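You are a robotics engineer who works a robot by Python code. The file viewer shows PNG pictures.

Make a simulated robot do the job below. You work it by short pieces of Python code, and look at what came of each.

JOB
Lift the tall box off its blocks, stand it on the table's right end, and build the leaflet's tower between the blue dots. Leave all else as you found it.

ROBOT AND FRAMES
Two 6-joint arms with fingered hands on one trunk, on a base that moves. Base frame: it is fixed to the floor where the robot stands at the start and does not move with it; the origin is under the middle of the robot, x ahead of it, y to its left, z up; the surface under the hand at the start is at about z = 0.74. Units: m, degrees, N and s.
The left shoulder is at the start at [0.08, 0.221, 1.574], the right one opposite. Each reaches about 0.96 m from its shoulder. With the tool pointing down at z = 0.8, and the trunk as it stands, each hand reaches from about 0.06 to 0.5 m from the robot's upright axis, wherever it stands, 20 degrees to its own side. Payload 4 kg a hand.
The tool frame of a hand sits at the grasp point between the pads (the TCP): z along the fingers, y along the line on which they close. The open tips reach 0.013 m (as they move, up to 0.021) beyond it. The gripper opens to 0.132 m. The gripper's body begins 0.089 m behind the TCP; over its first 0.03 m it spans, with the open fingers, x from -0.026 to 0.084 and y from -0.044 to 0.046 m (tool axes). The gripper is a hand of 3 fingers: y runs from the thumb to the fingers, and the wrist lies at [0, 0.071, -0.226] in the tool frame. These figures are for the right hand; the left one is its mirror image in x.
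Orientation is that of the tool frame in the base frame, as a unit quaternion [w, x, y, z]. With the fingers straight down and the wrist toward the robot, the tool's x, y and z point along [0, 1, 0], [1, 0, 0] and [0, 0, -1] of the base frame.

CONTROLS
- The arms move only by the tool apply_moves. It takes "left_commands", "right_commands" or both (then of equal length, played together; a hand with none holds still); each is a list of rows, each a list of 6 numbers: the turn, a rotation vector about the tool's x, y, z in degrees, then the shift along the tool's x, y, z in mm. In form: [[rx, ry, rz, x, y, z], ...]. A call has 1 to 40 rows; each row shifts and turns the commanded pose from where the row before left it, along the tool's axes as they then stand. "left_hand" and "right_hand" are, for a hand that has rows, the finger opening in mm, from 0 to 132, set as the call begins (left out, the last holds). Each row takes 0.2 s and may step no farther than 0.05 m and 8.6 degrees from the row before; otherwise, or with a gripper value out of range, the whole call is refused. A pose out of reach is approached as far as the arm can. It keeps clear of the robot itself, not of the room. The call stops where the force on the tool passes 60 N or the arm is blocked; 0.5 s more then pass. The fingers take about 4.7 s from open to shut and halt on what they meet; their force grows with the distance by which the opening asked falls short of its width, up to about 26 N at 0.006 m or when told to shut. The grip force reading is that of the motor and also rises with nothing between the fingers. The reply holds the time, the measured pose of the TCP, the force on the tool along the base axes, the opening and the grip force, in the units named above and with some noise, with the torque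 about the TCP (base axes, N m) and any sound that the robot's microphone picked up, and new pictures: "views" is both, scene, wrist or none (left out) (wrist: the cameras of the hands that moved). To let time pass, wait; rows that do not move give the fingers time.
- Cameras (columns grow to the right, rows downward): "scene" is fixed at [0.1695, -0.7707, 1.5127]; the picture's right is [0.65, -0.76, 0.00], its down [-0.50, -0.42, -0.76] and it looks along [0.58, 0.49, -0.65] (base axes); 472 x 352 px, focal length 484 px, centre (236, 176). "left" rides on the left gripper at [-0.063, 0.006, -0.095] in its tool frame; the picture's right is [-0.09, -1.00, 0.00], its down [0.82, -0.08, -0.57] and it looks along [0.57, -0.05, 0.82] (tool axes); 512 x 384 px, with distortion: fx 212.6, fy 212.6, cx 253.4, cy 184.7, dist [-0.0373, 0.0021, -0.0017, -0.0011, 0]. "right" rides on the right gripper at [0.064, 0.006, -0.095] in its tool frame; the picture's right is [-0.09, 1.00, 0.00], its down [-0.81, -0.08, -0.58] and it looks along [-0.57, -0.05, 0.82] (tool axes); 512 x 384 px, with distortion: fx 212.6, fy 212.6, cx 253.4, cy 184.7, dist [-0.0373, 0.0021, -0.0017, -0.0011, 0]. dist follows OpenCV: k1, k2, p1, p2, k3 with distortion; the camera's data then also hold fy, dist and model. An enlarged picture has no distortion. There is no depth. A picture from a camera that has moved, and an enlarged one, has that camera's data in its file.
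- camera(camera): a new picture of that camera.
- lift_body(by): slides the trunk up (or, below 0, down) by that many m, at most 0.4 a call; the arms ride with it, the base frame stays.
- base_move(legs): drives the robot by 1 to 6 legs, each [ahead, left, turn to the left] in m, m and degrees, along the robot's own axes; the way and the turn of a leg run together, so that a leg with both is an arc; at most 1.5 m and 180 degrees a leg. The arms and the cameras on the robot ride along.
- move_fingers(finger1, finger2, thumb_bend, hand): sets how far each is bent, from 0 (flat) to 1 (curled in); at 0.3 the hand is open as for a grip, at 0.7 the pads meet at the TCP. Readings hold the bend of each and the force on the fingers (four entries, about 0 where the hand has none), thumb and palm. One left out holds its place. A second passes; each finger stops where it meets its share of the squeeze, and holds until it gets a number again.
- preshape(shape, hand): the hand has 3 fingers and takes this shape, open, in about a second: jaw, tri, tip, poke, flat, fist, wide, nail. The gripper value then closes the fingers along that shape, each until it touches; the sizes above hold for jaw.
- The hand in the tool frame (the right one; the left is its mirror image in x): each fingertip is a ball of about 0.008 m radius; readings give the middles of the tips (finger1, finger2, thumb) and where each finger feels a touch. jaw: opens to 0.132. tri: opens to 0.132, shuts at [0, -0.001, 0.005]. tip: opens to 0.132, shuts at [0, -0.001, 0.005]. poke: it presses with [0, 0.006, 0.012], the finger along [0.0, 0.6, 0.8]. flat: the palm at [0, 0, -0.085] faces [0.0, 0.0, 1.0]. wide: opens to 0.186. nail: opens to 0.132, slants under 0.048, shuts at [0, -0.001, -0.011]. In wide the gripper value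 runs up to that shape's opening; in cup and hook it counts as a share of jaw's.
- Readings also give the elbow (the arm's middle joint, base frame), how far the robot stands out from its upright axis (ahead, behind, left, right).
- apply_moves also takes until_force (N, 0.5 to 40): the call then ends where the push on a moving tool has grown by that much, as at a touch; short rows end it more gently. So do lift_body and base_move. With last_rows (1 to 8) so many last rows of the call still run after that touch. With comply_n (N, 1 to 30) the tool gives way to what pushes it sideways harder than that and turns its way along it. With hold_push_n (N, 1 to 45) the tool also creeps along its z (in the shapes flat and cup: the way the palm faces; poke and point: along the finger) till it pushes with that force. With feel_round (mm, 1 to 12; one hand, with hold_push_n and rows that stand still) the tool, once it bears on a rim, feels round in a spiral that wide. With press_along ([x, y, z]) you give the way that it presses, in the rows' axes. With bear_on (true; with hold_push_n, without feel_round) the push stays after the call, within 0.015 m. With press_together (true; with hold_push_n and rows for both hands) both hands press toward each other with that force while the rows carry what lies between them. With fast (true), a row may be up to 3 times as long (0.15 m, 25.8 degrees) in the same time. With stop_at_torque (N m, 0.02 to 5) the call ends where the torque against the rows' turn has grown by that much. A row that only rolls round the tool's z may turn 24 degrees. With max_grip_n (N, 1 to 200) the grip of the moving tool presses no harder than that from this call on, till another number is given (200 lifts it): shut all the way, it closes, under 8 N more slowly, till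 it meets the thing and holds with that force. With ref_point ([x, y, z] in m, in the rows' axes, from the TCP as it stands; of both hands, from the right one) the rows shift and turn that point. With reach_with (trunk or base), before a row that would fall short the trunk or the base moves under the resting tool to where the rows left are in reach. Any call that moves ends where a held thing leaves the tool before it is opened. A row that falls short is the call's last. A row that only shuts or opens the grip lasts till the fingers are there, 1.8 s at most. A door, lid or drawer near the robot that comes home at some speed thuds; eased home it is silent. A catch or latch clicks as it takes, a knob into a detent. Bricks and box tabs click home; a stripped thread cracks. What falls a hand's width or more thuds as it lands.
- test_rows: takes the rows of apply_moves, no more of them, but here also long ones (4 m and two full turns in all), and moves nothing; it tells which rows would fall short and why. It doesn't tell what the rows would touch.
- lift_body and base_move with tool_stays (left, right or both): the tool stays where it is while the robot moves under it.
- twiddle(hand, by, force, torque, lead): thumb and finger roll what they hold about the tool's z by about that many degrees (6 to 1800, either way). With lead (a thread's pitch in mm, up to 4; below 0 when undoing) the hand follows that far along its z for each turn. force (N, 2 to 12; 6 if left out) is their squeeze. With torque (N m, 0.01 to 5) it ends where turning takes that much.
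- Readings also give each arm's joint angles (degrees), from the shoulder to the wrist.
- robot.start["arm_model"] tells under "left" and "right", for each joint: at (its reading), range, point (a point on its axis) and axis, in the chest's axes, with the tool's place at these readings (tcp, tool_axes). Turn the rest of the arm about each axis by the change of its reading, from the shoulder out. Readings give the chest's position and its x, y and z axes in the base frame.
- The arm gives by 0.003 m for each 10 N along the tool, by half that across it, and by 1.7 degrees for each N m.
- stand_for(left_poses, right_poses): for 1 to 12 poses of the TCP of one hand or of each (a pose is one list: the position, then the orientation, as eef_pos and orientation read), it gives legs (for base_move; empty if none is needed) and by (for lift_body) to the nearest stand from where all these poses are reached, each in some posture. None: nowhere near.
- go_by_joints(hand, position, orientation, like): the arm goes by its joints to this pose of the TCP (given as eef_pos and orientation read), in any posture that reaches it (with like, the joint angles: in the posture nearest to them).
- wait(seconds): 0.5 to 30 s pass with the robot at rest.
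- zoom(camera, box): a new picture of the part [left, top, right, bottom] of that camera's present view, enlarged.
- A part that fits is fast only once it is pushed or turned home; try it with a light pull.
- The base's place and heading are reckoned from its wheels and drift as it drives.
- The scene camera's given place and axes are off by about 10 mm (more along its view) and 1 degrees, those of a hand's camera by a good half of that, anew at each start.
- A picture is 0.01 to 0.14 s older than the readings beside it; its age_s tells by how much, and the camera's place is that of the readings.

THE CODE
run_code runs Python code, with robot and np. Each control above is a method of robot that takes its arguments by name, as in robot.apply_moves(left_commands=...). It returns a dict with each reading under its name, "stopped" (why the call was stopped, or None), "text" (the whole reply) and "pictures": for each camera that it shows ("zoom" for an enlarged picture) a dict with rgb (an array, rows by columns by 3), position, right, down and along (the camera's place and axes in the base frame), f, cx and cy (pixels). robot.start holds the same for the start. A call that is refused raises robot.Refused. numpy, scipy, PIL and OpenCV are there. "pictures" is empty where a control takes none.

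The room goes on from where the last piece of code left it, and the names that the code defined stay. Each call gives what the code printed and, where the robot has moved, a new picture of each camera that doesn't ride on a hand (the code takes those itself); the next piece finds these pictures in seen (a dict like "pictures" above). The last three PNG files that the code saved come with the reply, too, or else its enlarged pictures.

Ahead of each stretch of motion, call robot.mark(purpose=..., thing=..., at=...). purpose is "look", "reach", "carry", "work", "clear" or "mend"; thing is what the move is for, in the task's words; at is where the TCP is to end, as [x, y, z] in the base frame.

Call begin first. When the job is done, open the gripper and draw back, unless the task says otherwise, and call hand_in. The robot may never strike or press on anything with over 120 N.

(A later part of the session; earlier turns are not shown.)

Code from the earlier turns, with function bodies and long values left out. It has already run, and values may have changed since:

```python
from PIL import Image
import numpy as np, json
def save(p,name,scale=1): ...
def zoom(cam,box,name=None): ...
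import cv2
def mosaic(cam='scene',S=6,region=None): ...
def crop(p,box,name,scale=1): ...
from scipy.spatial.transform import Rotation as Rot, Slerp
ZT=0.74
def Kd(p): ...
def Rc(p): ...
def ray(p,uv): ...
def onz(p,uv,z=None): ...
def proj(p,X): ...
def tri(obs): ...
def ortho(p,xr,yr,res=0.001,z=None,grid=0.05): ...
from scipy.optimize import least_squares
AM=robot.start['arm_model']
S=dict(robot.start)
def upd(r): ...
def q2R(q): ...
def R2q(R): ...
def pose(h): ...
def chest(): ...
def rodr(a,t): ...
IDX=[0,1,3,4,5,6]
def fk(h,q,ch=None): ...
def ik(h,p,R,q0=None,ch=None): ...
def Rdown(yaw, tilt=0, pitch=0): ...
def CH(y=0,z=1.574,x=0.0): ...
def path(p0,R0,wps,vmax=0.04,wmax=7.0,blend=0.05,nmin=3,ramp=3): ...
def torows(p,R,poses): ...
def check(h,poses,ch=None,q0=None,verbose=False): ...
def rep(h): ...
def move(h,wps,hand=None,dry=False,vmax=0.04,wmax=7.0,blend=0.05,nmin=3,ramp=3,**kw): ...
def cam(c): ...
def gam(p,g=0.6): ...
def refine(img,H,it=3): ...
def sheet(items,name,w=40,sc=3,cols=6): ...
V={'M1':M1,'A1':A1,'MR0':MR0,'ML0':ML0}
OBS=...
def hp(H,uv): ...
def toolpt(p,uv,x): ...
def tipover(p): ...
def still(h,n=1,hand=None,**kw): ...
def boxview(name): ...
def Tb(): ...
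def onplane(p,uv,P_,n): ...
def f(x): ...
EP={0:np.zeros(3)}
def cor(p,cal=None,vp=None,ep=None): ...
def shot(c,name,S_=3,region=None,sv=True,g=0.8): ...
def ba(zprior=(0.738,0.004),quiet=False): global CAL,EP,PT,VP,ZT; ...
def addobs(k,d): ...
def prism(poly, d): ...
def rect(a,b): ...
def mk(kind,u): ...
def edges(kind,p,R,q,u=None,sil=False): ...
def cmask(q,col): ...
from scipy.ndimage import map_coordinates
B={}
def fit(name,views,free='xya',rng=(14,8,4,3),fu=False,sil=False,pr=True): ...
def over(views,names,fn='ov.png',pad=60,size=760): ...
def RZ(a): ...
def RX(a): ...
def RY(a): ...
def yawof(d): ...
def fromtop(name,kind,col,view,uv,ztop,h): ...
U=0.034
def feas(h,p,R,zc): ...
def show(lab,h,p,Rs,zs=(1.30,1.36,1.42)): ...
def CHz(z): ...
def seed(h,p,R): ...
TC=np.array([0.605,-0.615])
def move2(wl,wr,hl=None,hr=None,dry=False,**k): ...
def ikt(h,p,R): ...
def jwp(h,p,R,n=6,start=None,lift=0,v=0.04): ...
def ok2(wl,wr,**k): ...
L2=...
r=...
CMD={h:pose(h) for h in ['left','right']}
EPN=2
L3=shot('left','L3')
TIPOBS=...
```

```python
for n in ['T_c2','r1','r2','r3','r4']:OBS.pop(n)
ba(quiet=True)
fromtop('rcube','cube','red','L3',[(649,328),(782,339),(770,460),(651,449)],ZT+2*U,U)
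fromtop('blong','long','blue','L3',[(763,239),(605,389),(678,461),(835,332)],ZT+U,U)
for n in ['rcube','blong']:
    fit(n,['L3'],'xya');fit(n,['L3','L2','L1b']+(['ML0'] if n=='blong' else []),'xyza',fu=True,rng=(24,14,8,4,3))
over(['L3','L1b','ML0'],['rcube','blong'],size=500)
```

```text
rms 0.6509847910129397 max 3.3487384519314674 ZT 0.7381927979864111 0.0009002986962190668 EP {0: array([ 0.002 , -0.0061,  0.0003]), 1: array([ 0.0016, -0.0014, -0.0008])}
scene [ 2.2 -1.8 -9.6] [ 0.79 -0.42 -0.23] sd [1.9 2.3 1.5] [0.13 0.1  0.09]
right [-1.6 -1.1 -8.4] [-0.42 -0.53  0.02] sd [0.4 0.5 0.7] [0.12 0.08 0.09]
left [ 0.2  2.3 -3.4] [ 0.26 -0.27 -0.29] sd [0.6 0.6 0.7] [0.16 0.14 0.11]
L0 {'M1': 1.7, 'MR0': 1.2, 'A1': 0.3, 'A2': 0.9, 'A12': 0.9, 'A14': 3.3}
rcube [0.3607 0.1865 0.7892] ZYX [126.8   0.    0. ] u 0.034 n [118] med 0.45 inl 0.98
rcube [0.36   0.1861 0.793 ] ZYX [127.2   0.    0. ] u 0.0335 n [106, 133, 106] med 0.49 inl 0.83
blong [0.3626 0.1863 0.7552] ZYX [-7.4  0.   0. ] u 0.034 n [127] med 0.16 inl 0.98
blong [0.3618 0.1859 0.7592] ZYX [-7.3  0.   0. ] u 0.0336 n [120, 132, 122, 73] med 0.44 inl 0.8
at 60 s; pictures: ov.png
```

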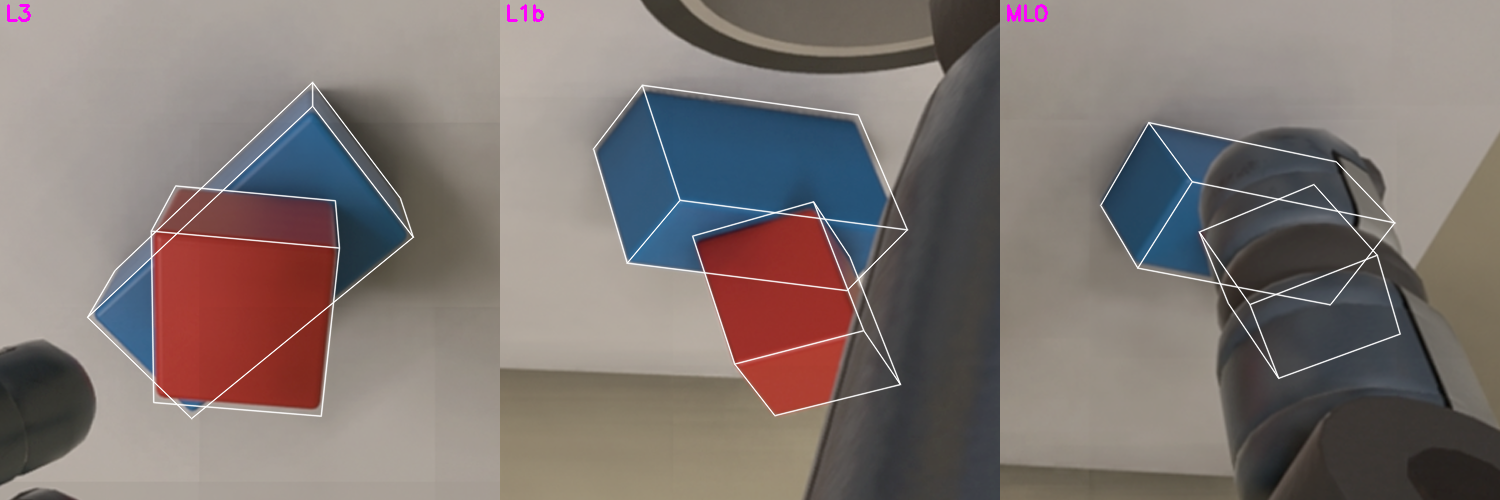

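```python
for n,z_ in [('rcube',1.5),('blong',.5)]:
    B[n]['p'][2]=ZT+z_*U;fit(n,['L3'],'xya')
g=B['rcube']['p']+[0,0,0.008]
robot.mark(purpose='reach',thing='red cube',at=[float(x) for x in g])
move('left',[(g+[0,0,0.04],Rdown(-53.2),0.025),(g,None,0.015)],hand=48,blend=0.02)
r=still('left',1,hand=0,max_grip_n=10);print(S['left_fingertips'],S.get('left_touch'))
L4=shot('left','L4',region=(130,50,390,290))
fit('rcube',['L4'],'xyzrpa',rng=(24,14,8,4,3));over(['L4'],['rcube','blong'])
```

```text
rcube [0.3607 0.1865 0.7892] ZYX [126.9   0.    0. ] u 0.034 n [118] med 0.46 inl 1.0
blong [0.3626 0.1863 0.7552] ZYX [-7.4  0.   0. ] u 0.034 n [127] med 0.08 inl 0.98
left t 61.4 pos [0.3613 0.1856 0.795 ] err mm [ 0.6 -0.9 -2.2] deg [-0.   0.1 -0.1] F [-0.4, 0.3, 0.8] open 0.048 grip 0.1 ff [0.1, 0.1, 0.0, 0.0, 0.0, 0.0] stopped None
left t 62.9 pos [0.3614 0.1858 0.7948] err mm [ 0.7 -0.7 -2.4] deg [-0.   0.1 -0.1] F [-0.7, 0.3, -0.2] open 0.0326 grip 10.4 ff [4.1, 4.1, 0.0, 0.0, 8.2, 0.1] stopped None
[[-0.0118, 0.0243, 0.0045], [0.0125, 0.0237, 0.0053], [0.0001, -0.0233, 0.0022]] [[-0.0124, 0.0177, 0.0046], [0.0112, 0.0181, 0.005], [-0.0003, -0.0157, 0.0033]]
rcube [0.3617 0.1874 0.791 ] ZYX [127.   -1.7  -2. ] u 0.034 n [119] med 0.02 inl 0.99
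at 63 s; pictures: scene, L4.png, ov.png
```

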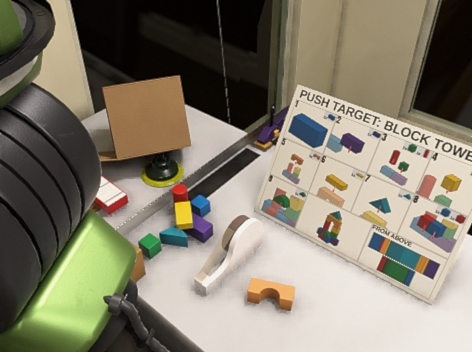

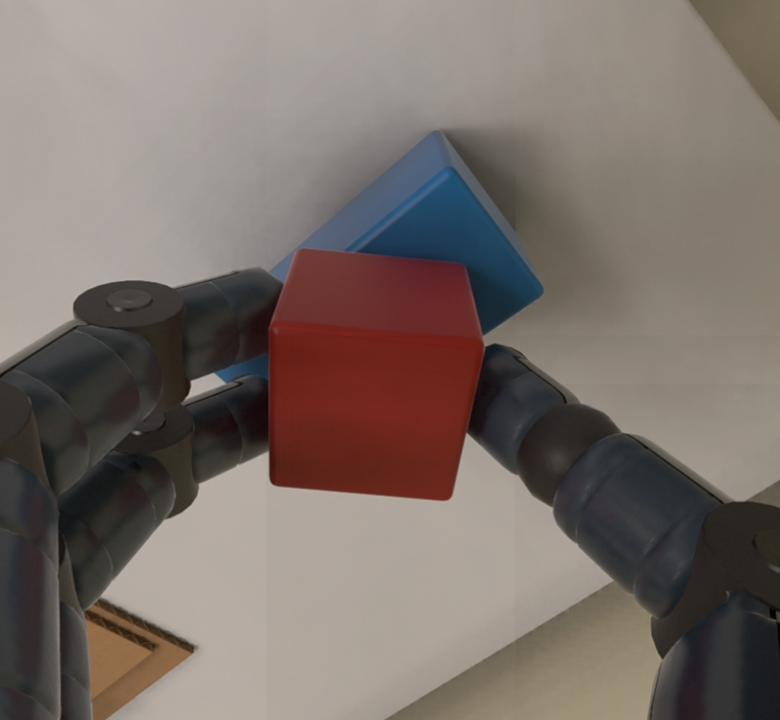

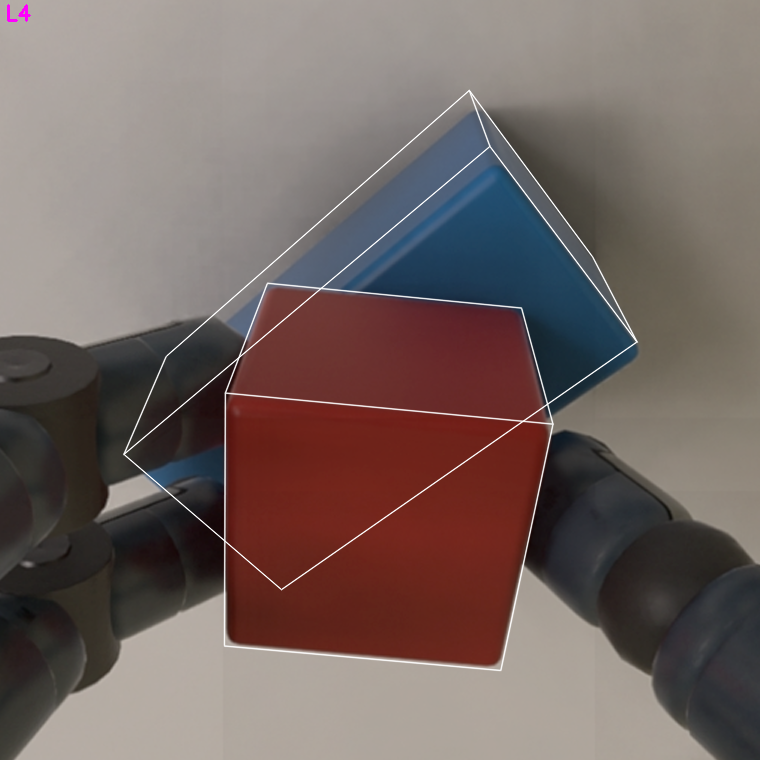

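```python
import copy
for n in ['blong','rcube']:
    B[n]['R']=RZ(Rot.from_matrix(B[n]['R']).as_euler('ZYX',degrees=True)[0]);fit(n,['L3','L4'],'xyza',fu=True,rng=(14,8,8,4,3))
for k in ['L1','L2','L3','L4','A12','A14']:
    tp,tR=V[k]['tool'];print(k,tR.T@(V[k]['position']-tp),tR.T@V[k]['along'],tR.T@V[k]['right'])
over(['L3','L4'],['rcube','blong'],size=600)
park=np.array([TC[0]-0.105,TC[1]+0.017,ZT+U/2+0.005])
wp=[((0.361,0.183,0.85),Rdown(-56),0.025),((0.40,0.10,0.895),Rdown(-80)),((0.50,-0.15,0.90),Rdown(-125)),((0.51,-0.45,0.87),Rdown(-168)),(park+[0,0,0.04],Rdown(-180))]
move('left',wp,dry=True,blend=0.1)
```

```text
blong [0.3597 0.1848 0.7655] ZYX [-7.9  0.   0. ] u 0.0321 n [118, 86] med 0.46 inl 0.83
rcube [0.3595 0.1853 0.7946] ZYX [125.9   0.    0. ] u 0.033 n [108, 87] med 0.86 inl 0.76
L1 [-0.0671  0.0074 -0.0934] [ 0.5759 -0.0516  0.8159] [-0.0924 -0.9957  0.0022]
L2 [-0.0625  0.005  -0.0956] [ 0.5733 -0.0532  0.8176] [-0.0907 -0.9959 -0.0012]
L3 [-0.0637  0.0066 -0.0947] [ 0.5729 -0.0533  0.8179] [-0.0937 -0.9957  0.0007]
L4 [-0.0631  0.0049 -0.096 ] [ 0.5745 -0.0547  0.8167] [-0.0922 -0.9958 -0.0018]
A12 [ 0.0645  0.0077 -0.0968] [-0.5728 -0.0524  0.818 ] [-0.093   0.9957 -0.0014]
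A14 [ 0.0639  0.0066 -0.0946] [-0.573  -0.0545  0.8178] [-0.0963  0.9953 -0.0013]
27 rows; worst 0.0 [ -68.  -21.    0.   68.  -44. -113. -125.] [  49.   29.    0.  144.  -37.  -82. -111.] maxstep [11.  4.  0.  8.  2.  4.  4.]
every row is in reach
left fingertips at the last pose, as now bent (base frame): [[0.477, -0.586, 0.794], [0.477, -0.61, 0.793], [0.524, -0.598, 0.796]]
at 63 s; pictures: scene, ov.png
```

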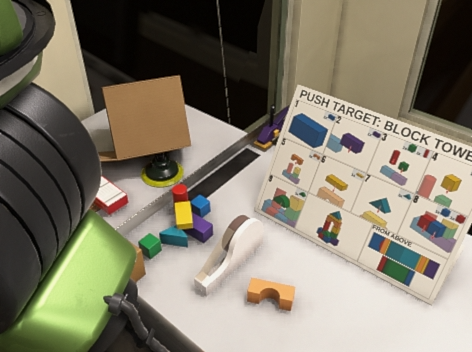

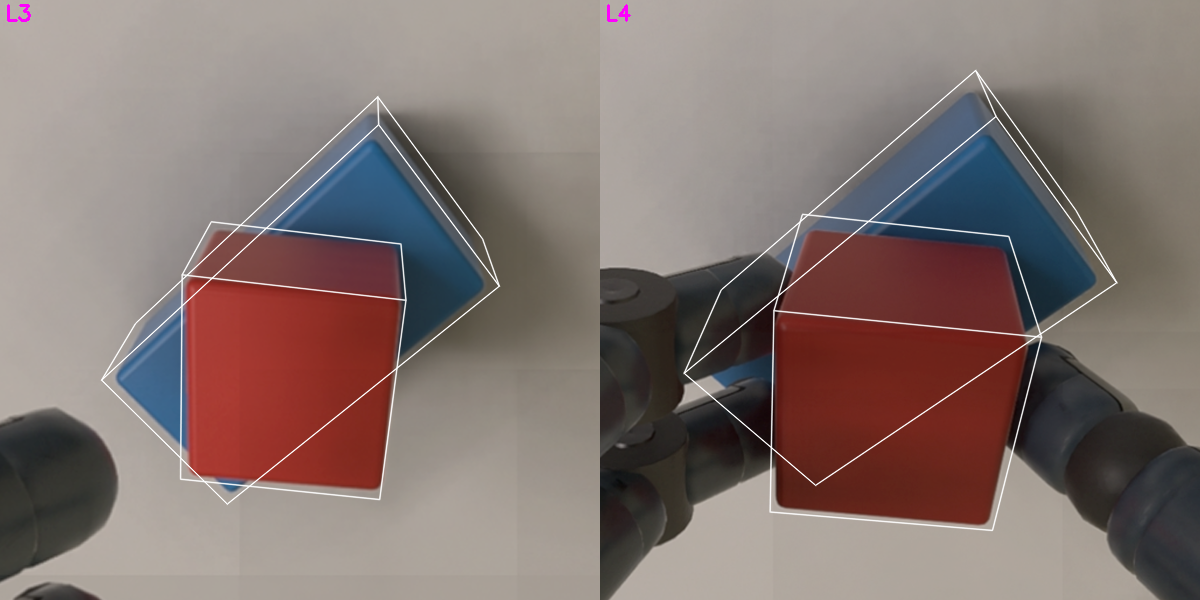

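```python
HELD={}
def grabbed(h,n,p=None):
    tp,tR=p['tool'] if p else pose(h);HELD[h]=(n,tR.T@(B[n]['p']-tp),tR.T@B[n]['R']);print('in hand',(HELD[h][1]*1000).round(1),Rot.from_matrix(HELD[h][2]).as_euler('xyz',degrees=True).round(1))
def follow(h):
    n,a,b=HELD[h];tp,tR=pose(h);B[n]['p']=tp+tR@a;B[n]['R']=tR@b
B['rcube']['p'][2]=ZT+1.5*U;fit('rcube',['L4'],'xyza');grabbed('left','rcube')
B['blong']['p'][2]=ZT+.5*U;fit('blong',['L3'],'xya')
robot.mark(purpose='carry',thing='red cube',at=[float(x) for x in park])
wp[-1]=(park+[0,0,0.05],Rdown(-180));wp.append((park+[0,0,0.016],None,0.02))
move('left',wp,blend=0.1)
follow('left');L5=shot('left','L5');fit('rcube',['L5'],'xyzrpa');grabbed('left','rcube')
M4=shot('scene','M4',S_=6,sv=False)
```

```text
rcube [0.362  0.1873 0.7906] ZYX [125.9   0.    0. ] u 0.034 n [100] med 0.55 inl 0.78
in hand [ 1.4 -0.9  4.1] [179.9  -0.  -89.2]
blong [0.3626 0.1863 0.7552] ZYX [-7.4  0.   0. ] u 0.034 n [127] med 0.03 inl 0.97
left t 69.6 pos [ 0.5006 -0.5984  0.7748] err mm [ 0.6 -0.4 -1.4] deg [-0.1  0.1  0.4] F [1.1, 0.5, -0.4] open 0.0303 grip 9.9 ff [4.3, 4.3, 0.0, 0.0, 8.7, 0.1] stopped None
rcube [ 0.5012 -0.5989  0.7675] ZYX [0.9 0.3 1.2] u 0.034 n [116] med 0.35 inl 0.89
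in hand [ 0.5 -0.6  7.3] [-178.7   -0.2  -90.5]
at 70 s; pictures: scene, L5.png
```

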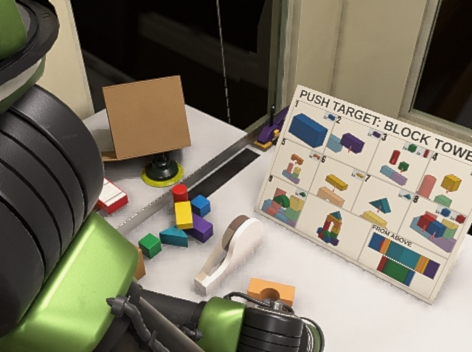

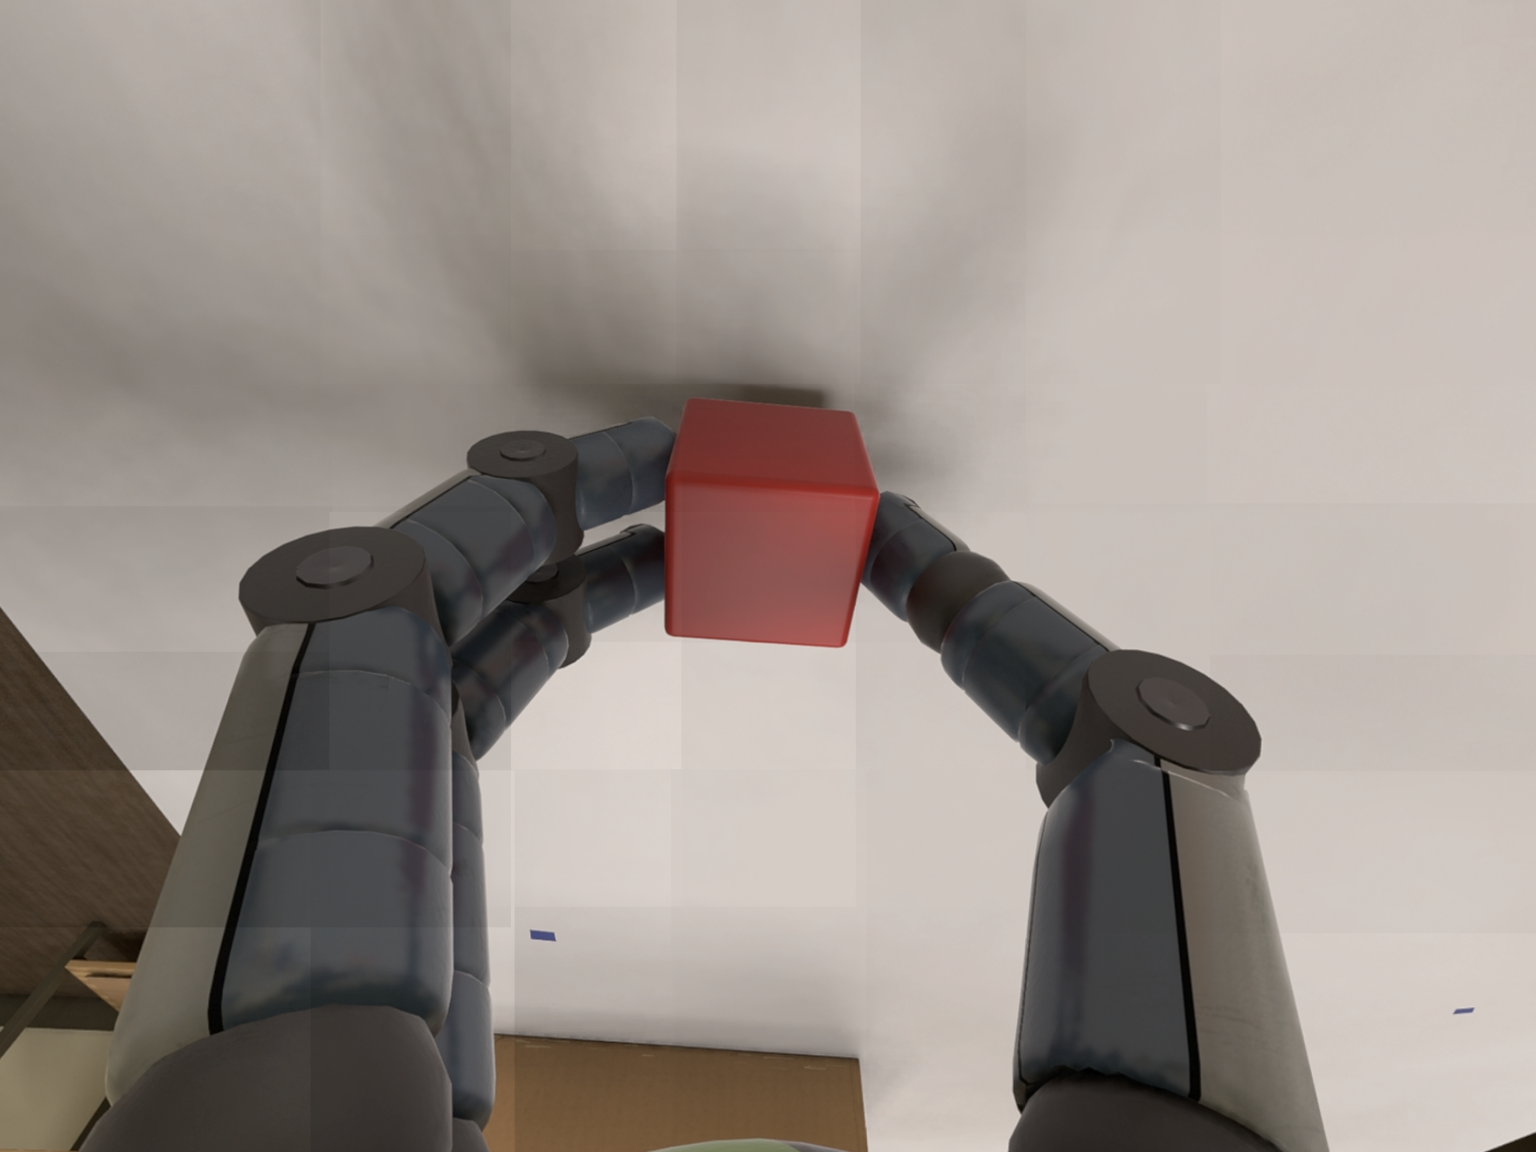

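```python
BEV=0.0012
def samples(kind,p,R,q,u,sil):
    v,F,N,E=mk(kind,u);o=R.T@(q['position']-p);vis=[N[j]@(o-v[f[0]])>0 for j,f in enumerate(F)];X=[];D=[];O=[];Wt=[]
    for (a,b),(j,k) in E.items():
        s_=vis[j]!=vis[k];c=N[j]@N[k]
        if not(s_ or (not sil and vis[j] and c<0.6)):continue
        a_,b_=v[a],v[b];L=np.linalg.norm(b_-a_);d=(b_-a_)/L;n=max(1,int(L/0.002));bis=(N[j]+N[k])/np.linalg.norm(N[j]+N[k])
        for t in (np.linspace(0.12,0.88,n) if n>2 else [0.5]):
            x=a_+t*(b_-a_);m=bis
            if s_:
                m=np.cross(d,x-o);m/=np.linalg.norm(m);m*=np.sign(m@bis)
            if c<0.6: x=x-BEV*(N[j]+N[k])/(1+c)+BEV*m
            X.append(x);D.append(d);O.append(m);Wt.append(1 if s_ else 0.25)
    return map(np.array,(X,D,O,Wt))
def fit(name,views,free='xya',rng=(14,8,4,3),fu=False,sil=False,pr=True):
    b=B[name];qs=[cor(V[k]) for k in views];ims=[cv2.GaussianBlur(255*(q['rgb']/255.).astype(np.float32)**0.7,(0,0),0.8) for q in qs];ms=[cmask(q,b['col']).astype(np.uint8) for q in qs]
    sel=[{'x':0,'y':1,'z':2,'r':3,'p':4,'a':5}[c] for c in free]+([6] if fu else []);u=U
    for w in rng:
        data=[]
        for q,im,m in zip(qs,ims,ms):
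            X,D,O,Wt=samples(b['kind'],b['p'],b['R'],q,u,sil)
            W=X@b['R'].T+b['p'];uv=proj(q,W);t=proj(q,W+D@b['R'].T*1e-4)-uv;t/=np.linalg.norm(t,axis=1,keepdims=True)+1e-12;nn=np.c_[-t[:,1],t[:,0]]
            nn*=np.sign(((proj(q,W+O@b['R'].T*1e-4)-uv)*nn).sum(1))[:,None]
            ss=np.arange(-w,w+.01,.25 if w<5 else .5);pp=uv[:,None]+ss[None,:,None]*nn[:,None]-0.5
            smp=lambda P:np.stack([map_coordinates(im[...,c],[P[...,1],P[...,0]],order=1,mode='nearest') for c in range(3)],-1)
            d=smp(pp+nn[:,None])-smp(pp-nn[:,None]);g=np.linalg.norm(d-0.3*d.mean(-1,keepdims=True),axis=-1)
            mk_=lambda P:map_coordinates(m,[P[...,1],P[...,0]],order=0)
            ins=np.maximum(mk_(pp-4*nn[:,None]),mk_(pp-7*nn[:,None]));out=np.where(Wt[:,None]<1,1,1-mk_(pp+3*nn[:,None])*0.8)
            g=g*ins*out*(1-0.3*np.abs(ss)/w);j=g.argmax(1);ok=(g.max(1)>8)&(j>0)&(j<len(ss)-1)
            data.append((q,X[ok],(uv+ss[j][:,None]*nn)[ok],nn[ok],Wt[ok]))
        def f(x):
            d=np.zeros(7);d[sel]=x;R=Rot.from_rotvec(d[3:6]).as_matrix()@b['R']
            return np.concatenate([((proj(q,(X*(1+d[6]))@R.T+b['p']+d[:3])-T)*nn).sum(1)*Wt for q,X,T,nn,Wt in data if len(X)]+[d/np.array([.005]*3+[.1]*3+[.1])])
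        s=least_squares(f,np.zeros(len(sel)),loss='cauchy',f_scale=max(0.8,w/4),x_scale=np.array([.001]*3+[.03]*4)[sel])
        d=np.zeros(7);d[sel]=s.x;b['p']=b['p']+d[:3];b['R']=Rot.from_rotvec(d[3:6]).as_matrix()@b['R'];u*=1+d[6]
    if pr:print(name,b['p'],'ZYX',Rot.from_matrix(b['R']).as_euler('ZYX',degrees=True).round(1),'u',round(u,4),'n',[len(x[1]) for x in data],'med',np.median(np.abs(s.fun)).round(2),'inl',(np.abs(s.fun)<1.5).mean().round(2))
fit('rcube',['L5'],'xyzrpa');grabbed('left','rcube');fit('rcube',['L5'],'xyzrpa',sil=True)
over(['L5'],['rcube'],'c.png')
c0=CMD['left'][0].copy()
r=move('left',[(c0+[0,0,-0.008],None,0.005),(c0+[0,0,-0.02],None,0.0015)],until_force=2.5,ramp=1,blend=0.001);print(r['text'][:500])
follow('left');L6=shot('left','L6',sv=False);fit('rcube',['L6'],'xyzrpa');grabbed('left','rcube');over(['L6'],['rcube'])
```

```text
rcube [ 0.5012 -0.5988  0.7676] ZYX [0.7 0.4 0.9] u 0.034 n [115] med 0.22 inl 0.99
in hand [ 0.4 -0.6  7.2] [-179.    -0.4  -90.3]
rcube [ 0.5012 -0.5987  0.7677] ZYX [0.6 0.4 0.1] u 0.034 n [100] med 0.19 inl 0.99
left t 71.8 pos [ 0.5017 -0.5983  0.7617] err mm [ 1.7 -0.3  5.5] deg [-0.1  0.1  0.4] F [0.1, 0.5, 0.1] open 0.0304 grip 10.6 ff [4.5, 4.5, 0.0, 0.0, 9.3, 0.0] stopped stopped in row 9 (left hand): the force on the tool changed by as much as was asked; the commanded pose now lies on the row's line, as far along as the tool got
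t: 71.8
left_eef_pos: [0.5017, -0.5983, 0.7617]
left_orientation: [0.001, 0.71, -0.705, 0.0]
left_contact_force: [0.1, 0.5, 0.1]
left_wrist_torque: [-0.03, 0.0, -0.01]
left_opening: 0.0304
left_grasp_force: 10.6
left_shape: jaw
left_bend: [0.61, 0.61, 0.61]
left_finger forces: [4.5, 4.5, 0.0, 0.0, 9.3, 0.0]
left_fingertips: [[-0.0112, 0.0235, 0.0054], [0.0117, 0.0224, 0.005], [-0.0003, -0.0223, 0.0036]]
left_touch: [[-0.0118, 0.0165, 0.0046], [0.0112, 0.018, 0.0053], [0.0008, -0.0167, 0.0039]]
l
rcube [ 0.5021 -0.5978  0.756 ] ZYX [ 0.5  0.4 -0.2] u 0.034 n [103] med 0.18 inl 1.0
in hand [-0.5 -0.4  5.7] [179.9  -0.3 -90.1]
at 72 s; pictures: scene, c.png, ov.png
```

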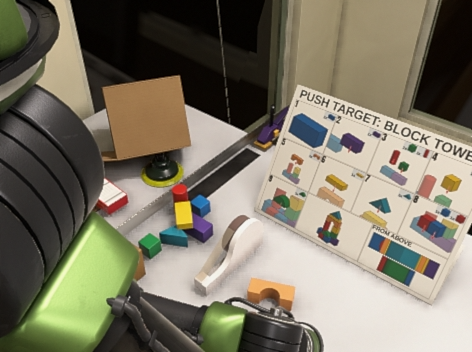

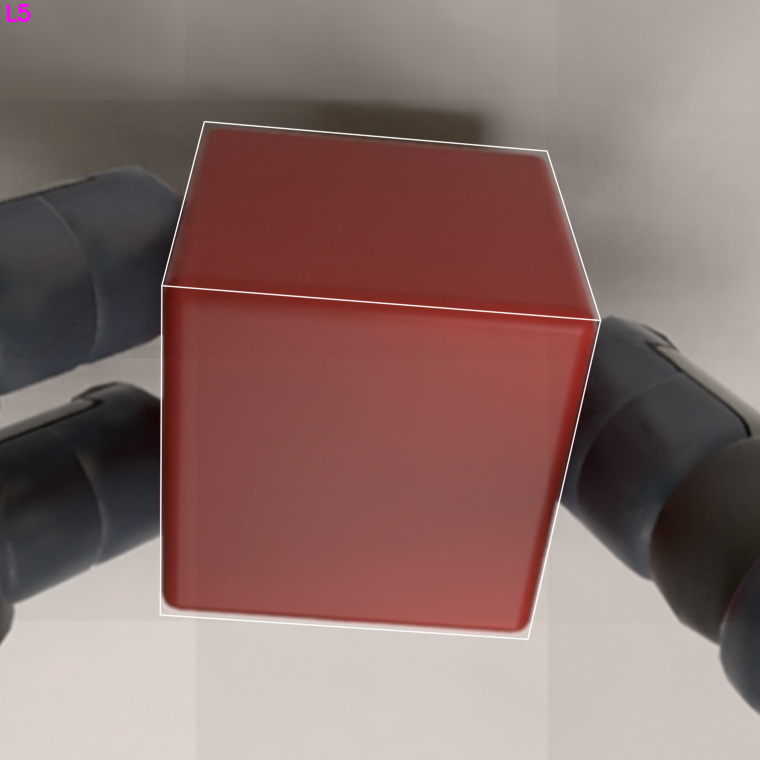

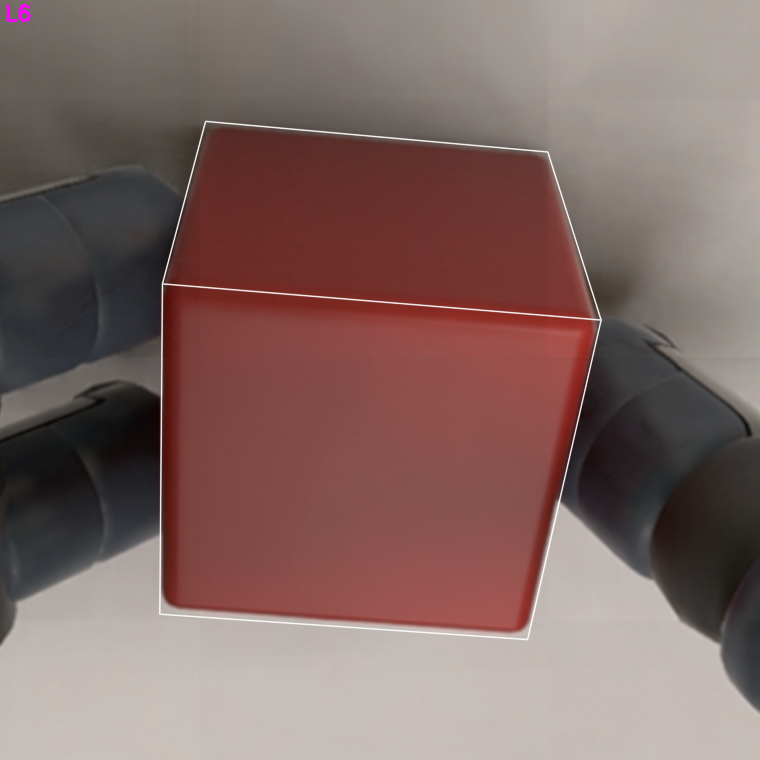

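```python
ZT=0.7386
MOUNT={'left':np.array([-0.0634,0.006,-0.095]),'right':np.array([0.064,0.006,-0.095])}
def shot(c,name,S_=3,region=None,sv=True,g=0.8):
    p=mosaic(c,S_,region);p['cam']=c;V[name]=p;p['ep']=EPN;p['name']=name
    if c!='scene':
        tp,tR=pose(c);d=(p['position']-(tp+tR@MOUNT[c]))/2;p['position']=p['position']-d
        p['tips']=S[c+'_fingertips'];p['tool']=(tp+d,tR)
    if sv: save(gam(p,g) if g else p,name+'.png')
    return p
def go(h,wps,hand=None,**k):
    pk={a:k[a] for a in k if a in('vmax','wmax','blend','nmin','ramp')}
    rows=torows(*CMD[h],path(*CMD[h],wps,**pk));t=robot.test_rows(**{h+'_commands':rows[:40]})['text']
    if 'every row is in reach' not in t or len(rows)>40:
        move(h,wps,dry=True,**pk);raise RuntimeError('not in reach or too long: %d rows'%len(rows))
    return move(h,wps,hand=hand,**k)
def mark(pu,th,at):robot.mark(purpose=pu,thing=th,at=[float(x) for x in at])
def up(z):return np.array([0,0,z])
c0=CMD['left'][0].copy();g=B['blong']['p']+up(0.008)
wp=[(c0+up(0.06),None,0.025),((0.51,-0.45,0.875),Rdown(-172)),((0.49,-0.15,0.90),Rdown(-140)),((0.385,0.12,0.89),Rdown(-104)),(g+up(0.05),Rdown(-97.4),0.03)]
move('left',wp,dry=True,blend=0.1)
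mark('clear','red cube',c0+up(0.06));still('left',1,hand=46)
mark('reach','long blue block',g)
go('left',wp,hand=50,blend=0.1)
L7=shot('left','L7',sv=False);fit('blong',['L7'],'xyza');B['blong']['p'][2]=ZT+U/2;fit('blong',['L7'],'xya');over(['L7'],['blong'],size=500)
```

```text
28 rows; worst 2.8 [ -68.  -27.    0.   63.  -40. -106. -153.] [  56.   29.    0.  147.  -18.  -73. -108.] maxstep [12.  4.  0.  9.  4.  4.  5.]
left hand would fall short: row 19, 20, 22, 23, 24, 25, 26, 27, 28 (row 19: joint 3 at its end (1 is at the shoulder); short by 0.02 m and 2.0 degrees; another posture of the arm reaches the last pose; with reach_with the robot looks for a place from which the rows are in reach)
left fingertips at the last pose, as now bent (base frame): [[0.351, 0.166, 0.809], [0.375, 0.163, 0.809], [0.369, 0.21, 0.81]]
left t 73.0 pos [ 0.5015 -0.598   0.7615] err mm [-0.2  0.3 -0.2] deg [0. 0. 0.] F [0.3, 0.2, -1.0] open 0.0445 grip 0.1 ff [0.0, 0.0, 0.0, 0.1, 0.0, 0.0] stopped None
28 rows; worst 2.8 [ -68.  -27.    0.   63.  -40. -106. -153.] [  56.   29.    0.  147.  -18.  -73. -108.] maxstep [12.  4.  0.  9.  4.  4.  5.]
left hand would fall short: row 19, 20, 22, 23, 24, 25, 26, 27, 28 (row 19: joint 3 at its end (1 is at the shoulder); short by 0.02 m and 2.0 degrees; another posture of the arm reaches the last pose; with reach_with the robot looks for a place from which the rows are in reach)
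left fingertips at the last pose, as now bent (base frame): [[0.35, 0.159, 0.809], [0.374, 0.156, 0.809], [0.37, 0.219, 0.81]]
Traceback (most recent call last):
  File "code51", line 24, in <module>
    go('left',wp,hand=50,blend=0.1)
    ~~^^^^^^^^^^^^^^^^^^^^^^^^^^^^^
  File "code51", line 15, in go
    move(h,wps,dry=True,**pk);raise RuntimeError('not in reach or too long: %d rows'%len(rows))
                              ^^^^^^^^^^^^^^^^^^^^^^^^^^^^^^^^^^^^^^^^^^^^^^^^^^^^^^^^^^^^^^^^^
RuntimeError: not in reach or too long: 28 rows
at 73 s; pictures: scene
```

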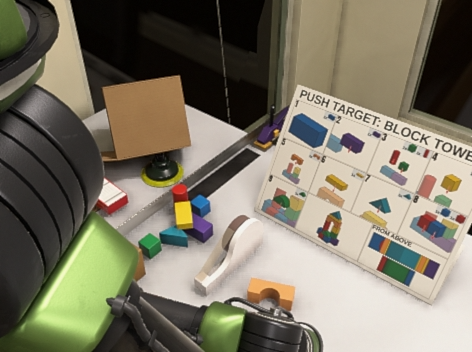

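```python
wp=[(c0+up(0.06),None,0.025),((0.53,-0.45,0.88),Rdown(-172)),((0.55,-0.15,0.89),Rdown(-138)),((0.46,0.10,0.885),Rdown(-104)),(g+up(0.05),Rdown(-97.4),0.03)]
go('left',wp,hand=50,blend=0.1)
L7=shot('left','L7',sv=False);fit('blong',['L7'],'xyza');B['blong']['p'][2]=ZT+U/2;fit('blong',['L7'],'xya');over(['L7'],['blong'],size=500)
```

```text
left t 79.7 pos [0.367  0.188  0.8157] err mm [4.4 1.7 2.5] deg [ 0.1 -0.4 -0.6] F [-0.7, 0.4, -0.1] open 0.0492 grip 0.1 ff [0.1, 0.0, 0.0, 0.1, 0.0, 0.0] stopped None
blong [0.364  0.186  0.7558] ZYX [-7.8  0.   0. ] u 0.034 n [140] med 0.21 inl 0.99
blong [0.364  0.186  0.7556] ZYX [-7.8  0.   0. ] u 0.034 n [139] med 0.22 inl 0.99
at 80 s; pictures: scene, ov.png
```

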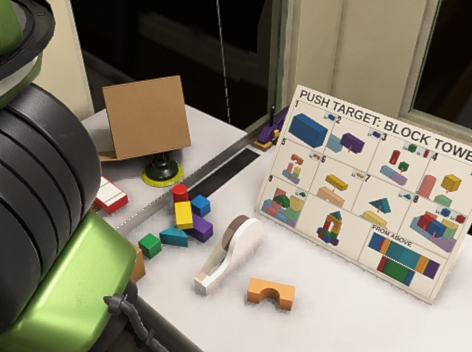

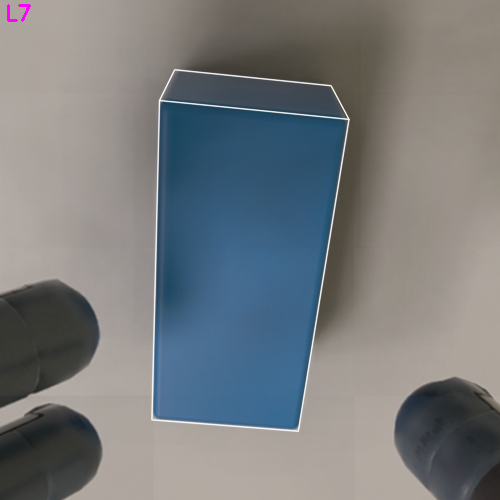

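```python
def sync(p):CMD[p['cam']]=(p['tool'][0].copy(),p['tool'][1].copy())
def byaw_(n):return yawof(B[n]['R'][:,0])
def toolfor(h,p,R):
    n,a,b=HELD[h];tR=R@b.T;return np.array(p)-tR@a,tR
def inhand(h,name,free='xyzrpa',**k):
    follow(h);p=shot(h,name,sv=False);fit(HELD[h][0],[name],free,**k);grabbed(h,HELD[h][0],p);sync(p);return p
sync(L7);g=B['blong']['p']+up(0.007)
go('left',[(g,Rdown(byaw_('blong')-90),0.018)],hand=46)
still('left',1,hand=0,max_grip_n=10)
grabbed('left','blong');L8=inhand('left','L8')
assert 0.028<S['left_opening']<0.036
T,TR=toolfor('left',[TC[0],TC[1]+U+0.0003,ZT+U/2],RZ(-90));print(T,TR)
mark('carry','long blue block',T)
go('left',[(CMD['left'][0]+[0.005,0,0.07],None,0.025),((0.46,0.10,0.89),Rdown(-104)),((0.57,-0.15,0.895),Rdown(-138)),((0.595,-0.45,0.875),Rdown(-172)),(T+up(0.06),TR),(T+up(0.014),TR,0.02)],blend=0.1)
L9=inhand('left','L9');fit('rcube',['L9'],'xya');over(['L9'],['blong','rcube'])
```

```text
left t 81.4 pos [0.3624 0.1869 0.7628] err mm [-1.6  0.9  0.2] deg [ 0.1 -0.   0.3] F [0.6, -0.4, -0.3] open 0.0465 grip 0.0 ff [0.0, 0.1, 0.0, 0.0, 0.0, 0.1] stopped None
left t 82.7 pos [0.3622 0.1868 0.7625] err mm [-1.8  0.8 -0.1] deg [ 0.1 -0.   0.3] F [0.3, -1.0, -0.1] open 0.0313 grip 9.8 ff [4.1, 3.9, 0.0, 0.0, 8.1, 0.1] stopped None
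in hand [1.9 0.6 6.9] [179.9   0.    0.3]
blong [0.3638 0.1865 0.7573] ZYX [-8.2 -1.1  1.2] u 0.034 n [123] med 0.12 inl 0.98
in hand [ 1.2 -0.   5.3] [-178.9    1.1    0.7]
[ 0.6051 -0.5796  0.7609] [[ 0.0122 -0.9997 -0.019 ]
 [-0.9997 -0.0125  0.0195]
 [-0.0198  0.0188 -0.9996]]
left t 89.6 pos [ 0.6049 -0.5799  0.7732] err mm [-0.2 -0.3 -1.7] deg [-0.2  0.2  0.1] F [-0.7, -0.1, 0.0] open 0.031 grip 10.0 ff [4.7, 3.8, 0.0, 0.0, 8.5, 0.1] stopped None
blong [ 0.6048 -0.5814  0.7684] ZYX [-90.1   2.2  -1.1] u 0.034 n [125] med 0.12 inl 1.0
in hand [ 1.3 -0.6  5. ] [-179.8   -1.2    0.9]
rcube [ 0.5005 -0.598   0.756 ] ZYX [ 0.5  0.4 -0.2] u 0.034 n [72] med 0.35 inl 0.92
at 90 s; pictures: scene, ov.png
```

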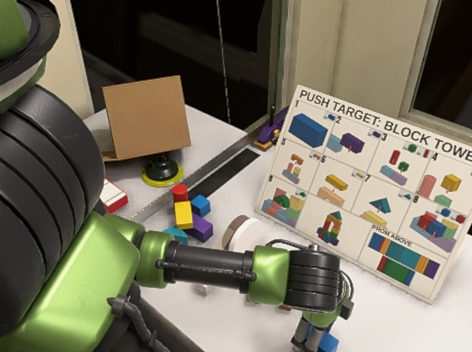

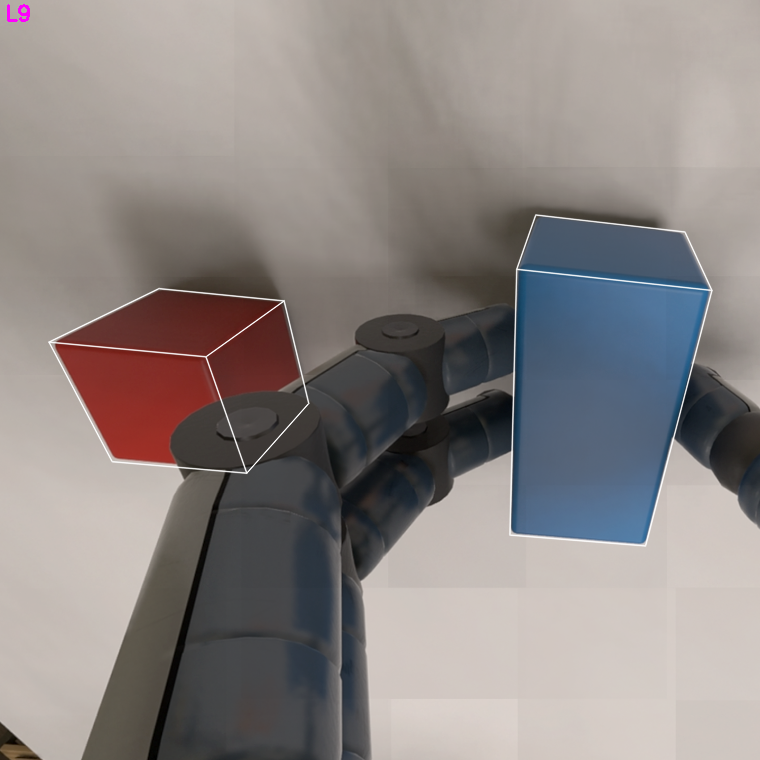

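```python
def setdown(h,T,TR,f=2.5,pre=0.003,deep=0.005):
    return go(h,[(T+up(pre),TR,0.005),(T-up(deep),None,0.0015)],until_force=f,ramp=1,blend=0.001)
setdown('left',np.array([0.6052,-0.5795,ZT+U/2+0.0055]),Rdown(-179.9))
follow('left');B['blong']['R']=RZ(byaw_('blong'));L10=shot('left','L10',sv=False);fit('blong',['L10'],'xyza');sync(L10)
mark('clear','long blue block',CMD['left'][0]+up(0.06));still('left',1,hand=46)
L11=shot('left','L11',sv=False);fit('blong',['L11'],'xyza')
for n,vs in [('bcube',['L1','M3','A8']),('gcube',['L1','M2','A8']),('plank',['L1','M3','A8']),('purple',['L1','M3','A8']),('cyl',['L1','M3','A8']),('tri',['L1','M2','A8']),('arch',['MR0','M2','A1','A2']),('ycube',['M2','MR0','L1'])]: fit(n,vs,'xyza')
gp=B['plank']['p'].copy()
wl=[(CMD['left'][0]+up(0.07),None,0.025),((0.60,-0.42,0.90),Rdown(-176)),((0.54,0.0,0.93),Rdown(-145))]
wr=jwp('right',gp+up(0.085),Rdown(-40),n=8)
for w in wr:print(w[0],w[1][:,2])
move2(wl,wr,dry=True,blend=0.1,wmax=8)
```

```text
left t 91.6 pos [ 0.6057 -0.5804  0.7604] err mm [ 0.5 -0.9  4.3] deg [ 0.2  0.  -0.3] F [-1.3, 0.7, 2.1] open 0.0311 grip 9.7 ff [5.0, 4.2, 0.0, 0.0, 9.0, 0.1] stopped stopped in row 7 (left hand): the force on the tool changed by as much as was asked; the commanded pose now lies on the row's line, as far along as the tool got
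blong [ 0.6064 -0.582   0.7562] ZYX [-90.9   0.    0. ] u 0.034 n [114] med 0.19 inl 0.98
left t 92.8 pos [ 0.6038 -0.5805  0.7617] err mm [-1.9  0.   0.8] deg [0. 0. 0.] F [-0.3, 0.5, -0.1] open 0.0455 grip 0.2 ff [0.0, 0.0, 0.0, 0.1, 0.0, 0.0] stopped None
blong [ 0.6054 -0.582   0.7569] ZYX [-90.9   0.    0. ] u 0.034 n [139] med 0.03 inl 1.0
bcube [ 0.7248 -0.1859  0.7545] ZYX [-179.7    0.     0. ] u 0.034 n [131, 119, 112] med 0.12 inl 0.96
gcube [ 0.5691 -0.1887  0.7545] ZYX [-178.7    0.     0. ] u 0.034 n [132, 128, 103] med 0.29 inl 0.99
plank [ 0.6634 -0.1965  0.7811] ZYX [50.   1.5  1.2] u 0.034 n [172, 145, 176] med 0.25 inl 1.0
purple [ 0.6727 -0.2249  0.7547] ZYX [93.3  0.   0. ] u 0.034 n [117, 108, 79] med 0.22 inl 1.0
cyl [ 0.6991 -0.149   0.7716] ZYX [1. 0. 0.] u 0.034 n [95, 88, 105] med 0.21 inl 0.98
tri [ 0.6223 -0.2091  0.7547] ZYX [119.5  -0.   90. ] u 0.034 n [134, 135, 103] med 0.31 inl 0.94
arch [ 0.6379 -0.4569  0.7549] ZYX [115.7   0.   90. ] u 0.034 n [240, 210, 185, 199] med 0.24 inl 0.93
ycube [ 0.3601 -0.3121  0.7549] ZYX [-74.8   0.    0. ] u 0.034 n [78, 42, 102] med 0.24 inl 0.99
target err 2.228264866915364 [ -29.5141   32.3655    0.       73.6581   41.7363 -115.       85.0445]
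[ 0.5975 -0.9438  1.0173] [ 0.3444  0.1015 -0.9333]
[ 0.7263 -0.8459  1.0129] [ 0.5823  0.231  -0.7795]
[ 0.8181 -0.7339  1.0096] [ 0.7152  0.3058 -0.6285]
[ 0.8714 -0.6164  0.9962] [ 0.7656  0.3134 -0.5618]
[ 0.8863 -0.4975  0.969 ] [ 0.7431  0.2788 -0.6084]
[ 0.8604 -0.3803  0.9318] [ 0.6302  0.2282 -0.7422]
[ 0.7892 -0.2717  0.8926] [ 0.3952  0.1614 -0.9043]
[ 0.6634 -0.1965  0.8661] [ 0.  0. -1.]
left 32 rows; worst 0.0 [ -58.   -8.    0.   51.  -36.  -99. -161.] [   9.   36.    0.  140.  -16.  -67. -114.]
right 32 rows; worst 2.2 [ -30.   31.    0.   74.  -23. -115. -155.] [  60.   32.    0.  109.   42. -104.   85.]
every row is in reach
left fingertips at the last pose, as now bent (base frame): [[0.508, -0.006, 0.924], [0.521, -0.026, 0.924], [0.565, 0.02, 0.925]]
right fingertips at the last pose, as now bent (base frame): [[0.7, -0.211, 0.861], [0.685, -0.23, 0.861], [0.637, -0.173, 0.862]]
at 93 s; pictures: scene, 779_zoom.png, 780_zoom.png, 781_zoom.png
```

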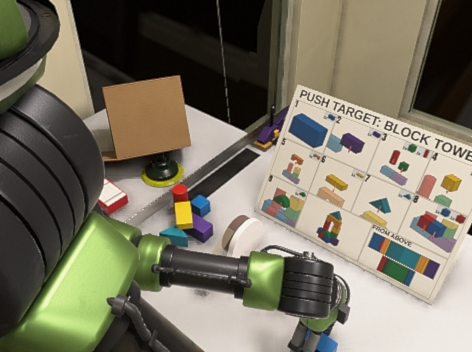

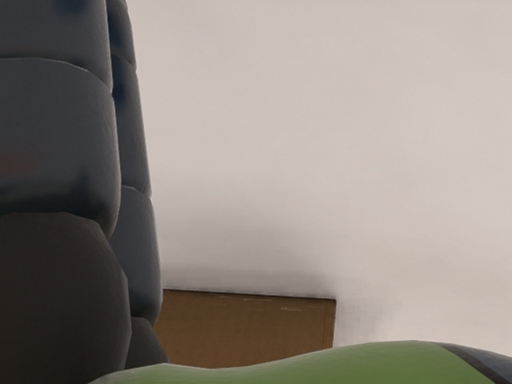

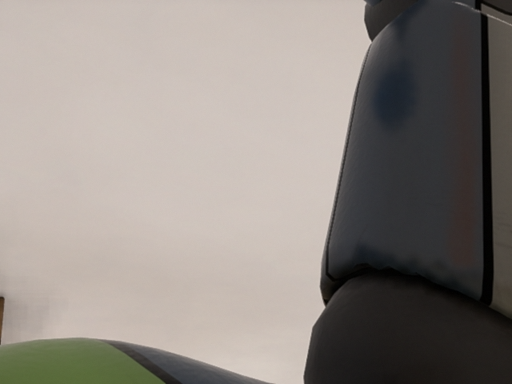

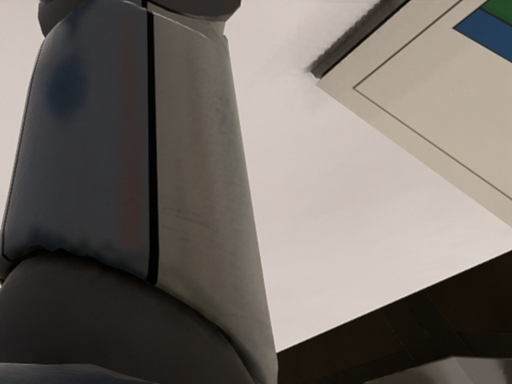

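```python
def soft(h,wps,n=10,margin=4,q0=None,start=None):
    p0,R0=start or CMD[h];ps=path(p0,R0,wps,nmin=40,ramp=1,blend=0.12);m=AM[h]
    lo=np.array([m['range'][i][0] for i in IDX])+margin;hi=np.array([m['range'][i][1] for i in IDX])-margin;lo[2]=20
    x=np.clip(np.array(q0 or S[h+'_joint angles'])[IDX],lo+.1,hi-.1);out=[]
    for p,R in ps:
        xp=x.copy()
        def f(x):
            q=np.zeros(7);q[IDX]=x;a,b,_=fk(h,q)
            return np.r_[(a-p)*1000,Rot.from_matrix(R.T@b).as_rotvec()*20,(x-xp)*0.02]
        x=least_squares(f,np.clip(x,lo+.01,hi-.01),bounds=(lo,hi),max_nfev=30).x;q=np.zeros(7);q[IDX]=x
        out.append((p,Rot.from_matrix(fk(h,q)[1]).as_matrix()))
    ii=np.linspace(0,len(ps),n+1).round().astype(int)[1:-1]-1
    return [out[i] for i in ii]+[(np.array(wps[-1][0],float),ps[-1][1])]
wr=soft('right',[((0.60,-0.85,1.02),Rdown(35)),((0.70,-0.58,0.94),Rdown(-10)),((0.69,-0.33,0.92),Rdown(-40)),(gp+up(0.075),Rdown(-40))])
for w in wr:print(w[0],w[1][:,2])
move2(wl,wr,dry=True,blend=0.1,wmax=8)
def armpts(h,q):
    a,b,P_=fk(h,q);L=[P_[1],P_[2],P_[4],a+b@[0,0,-0.13],a]
    return np.vstack([np.linspace(L[i],L[i+1],8) for i in range(4)]+[a+b@(MOUNT[h]*[0.6,1,1])])
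def armgap(wl,wr,**k):
    n=max(len(path(*CMD['left'],wl,**k)),len(path(*CMD['right'],wr,**k)));Ql=check('left',path(*CMD['left'],wl,nmin=n,**k))[1];Qr=check('right',path(*CMD['right'],wr,nmin=n,**k))[1]
    return np.array([np.linalg.norm(armpts('left',a)[:,None]-armpts('right',b)[None],axis=-1).min() for a,b in zip(Ql,Qr)]).round(2)
print(armgap(wl,wr,blend=0.1,wmax=8))
Image.new('RGB',(8,8)).save('n.png')
```

```text
[ 0.4945 -0.9562  1.0296] [ 0.0008 -0.0364 -0.9993]
[ 0.5538 -0.8931  1.0228] [ 0.0484 -0.2316 -0.9716]
[ 0.6032 -0.8211  1.009 ] [ 0.213  -0.3627 -0.9072]
[ 0.6404 -0.741   0.9877] [ 0.5346 -0.3204 -0.782 ]
[ 0.6721 -0.6516  0.9619] [ 0.7929 -0.1603 -0.5879]
[ 0.6913 -0.559   0.9425] [ 0.813  -0.0971 -0.5741]
[ 0.6953 -0.4627  0.9306] [ 0.6784  0.0191 -0.7344]
[ 0.689  -0.355   0.9169] [ 0.3923  0.1434 -0.9086]
[ 0.6782 -0.271   0.8916] [ 0.1943  0.1192 -0.9737]
[ 0.6634 -0.1965  0.8561] [ 0.  0. -1.]
left 34 rows; worst 0.0 [ -58.   -8.    0.   51.  -36.  -99. -161.] [   9.   36.    0.  140.  -16.  -67. -114.]
right 34 rows; worst 0.0 [ -29.   -1.    0.   72.  -58. -115. -154.] [  60.   32.    0.  130.   44. -104.   87.]
every row is in reach
left fingertips at the last pose, as now bent (base frame): [[0.507, -0.006, 0.924], [0.521, -0.026, 0.924], [0.565, 0.02, 0.925]]
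right fingertips at the last pose, as now bent (base frame): [[0.701, -0.211, 0.852], [0.685, -0.229, 0.852], [0.637, -0.173, 0.853]]
[0.25 0.23 0.21 0.19 0.16 0.14 0.12 0.11 0.11 0.12 0.13 0.14 0.15 0.17 0.18 0.2  0.21 0.23 0.24 0.24 0.25 0.26 0.27 0.27 0.27 0.28 0.28 0.28 0.27
 0.26 0.25 0.24 0.23 0.23]
at 93 s; pictures: scene, n.png
```

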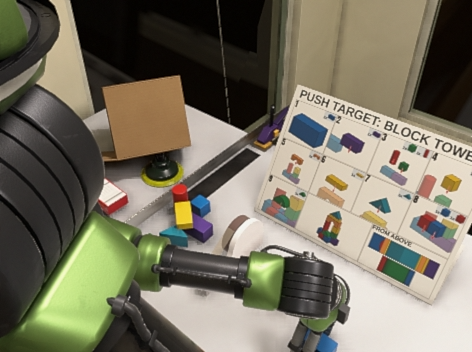

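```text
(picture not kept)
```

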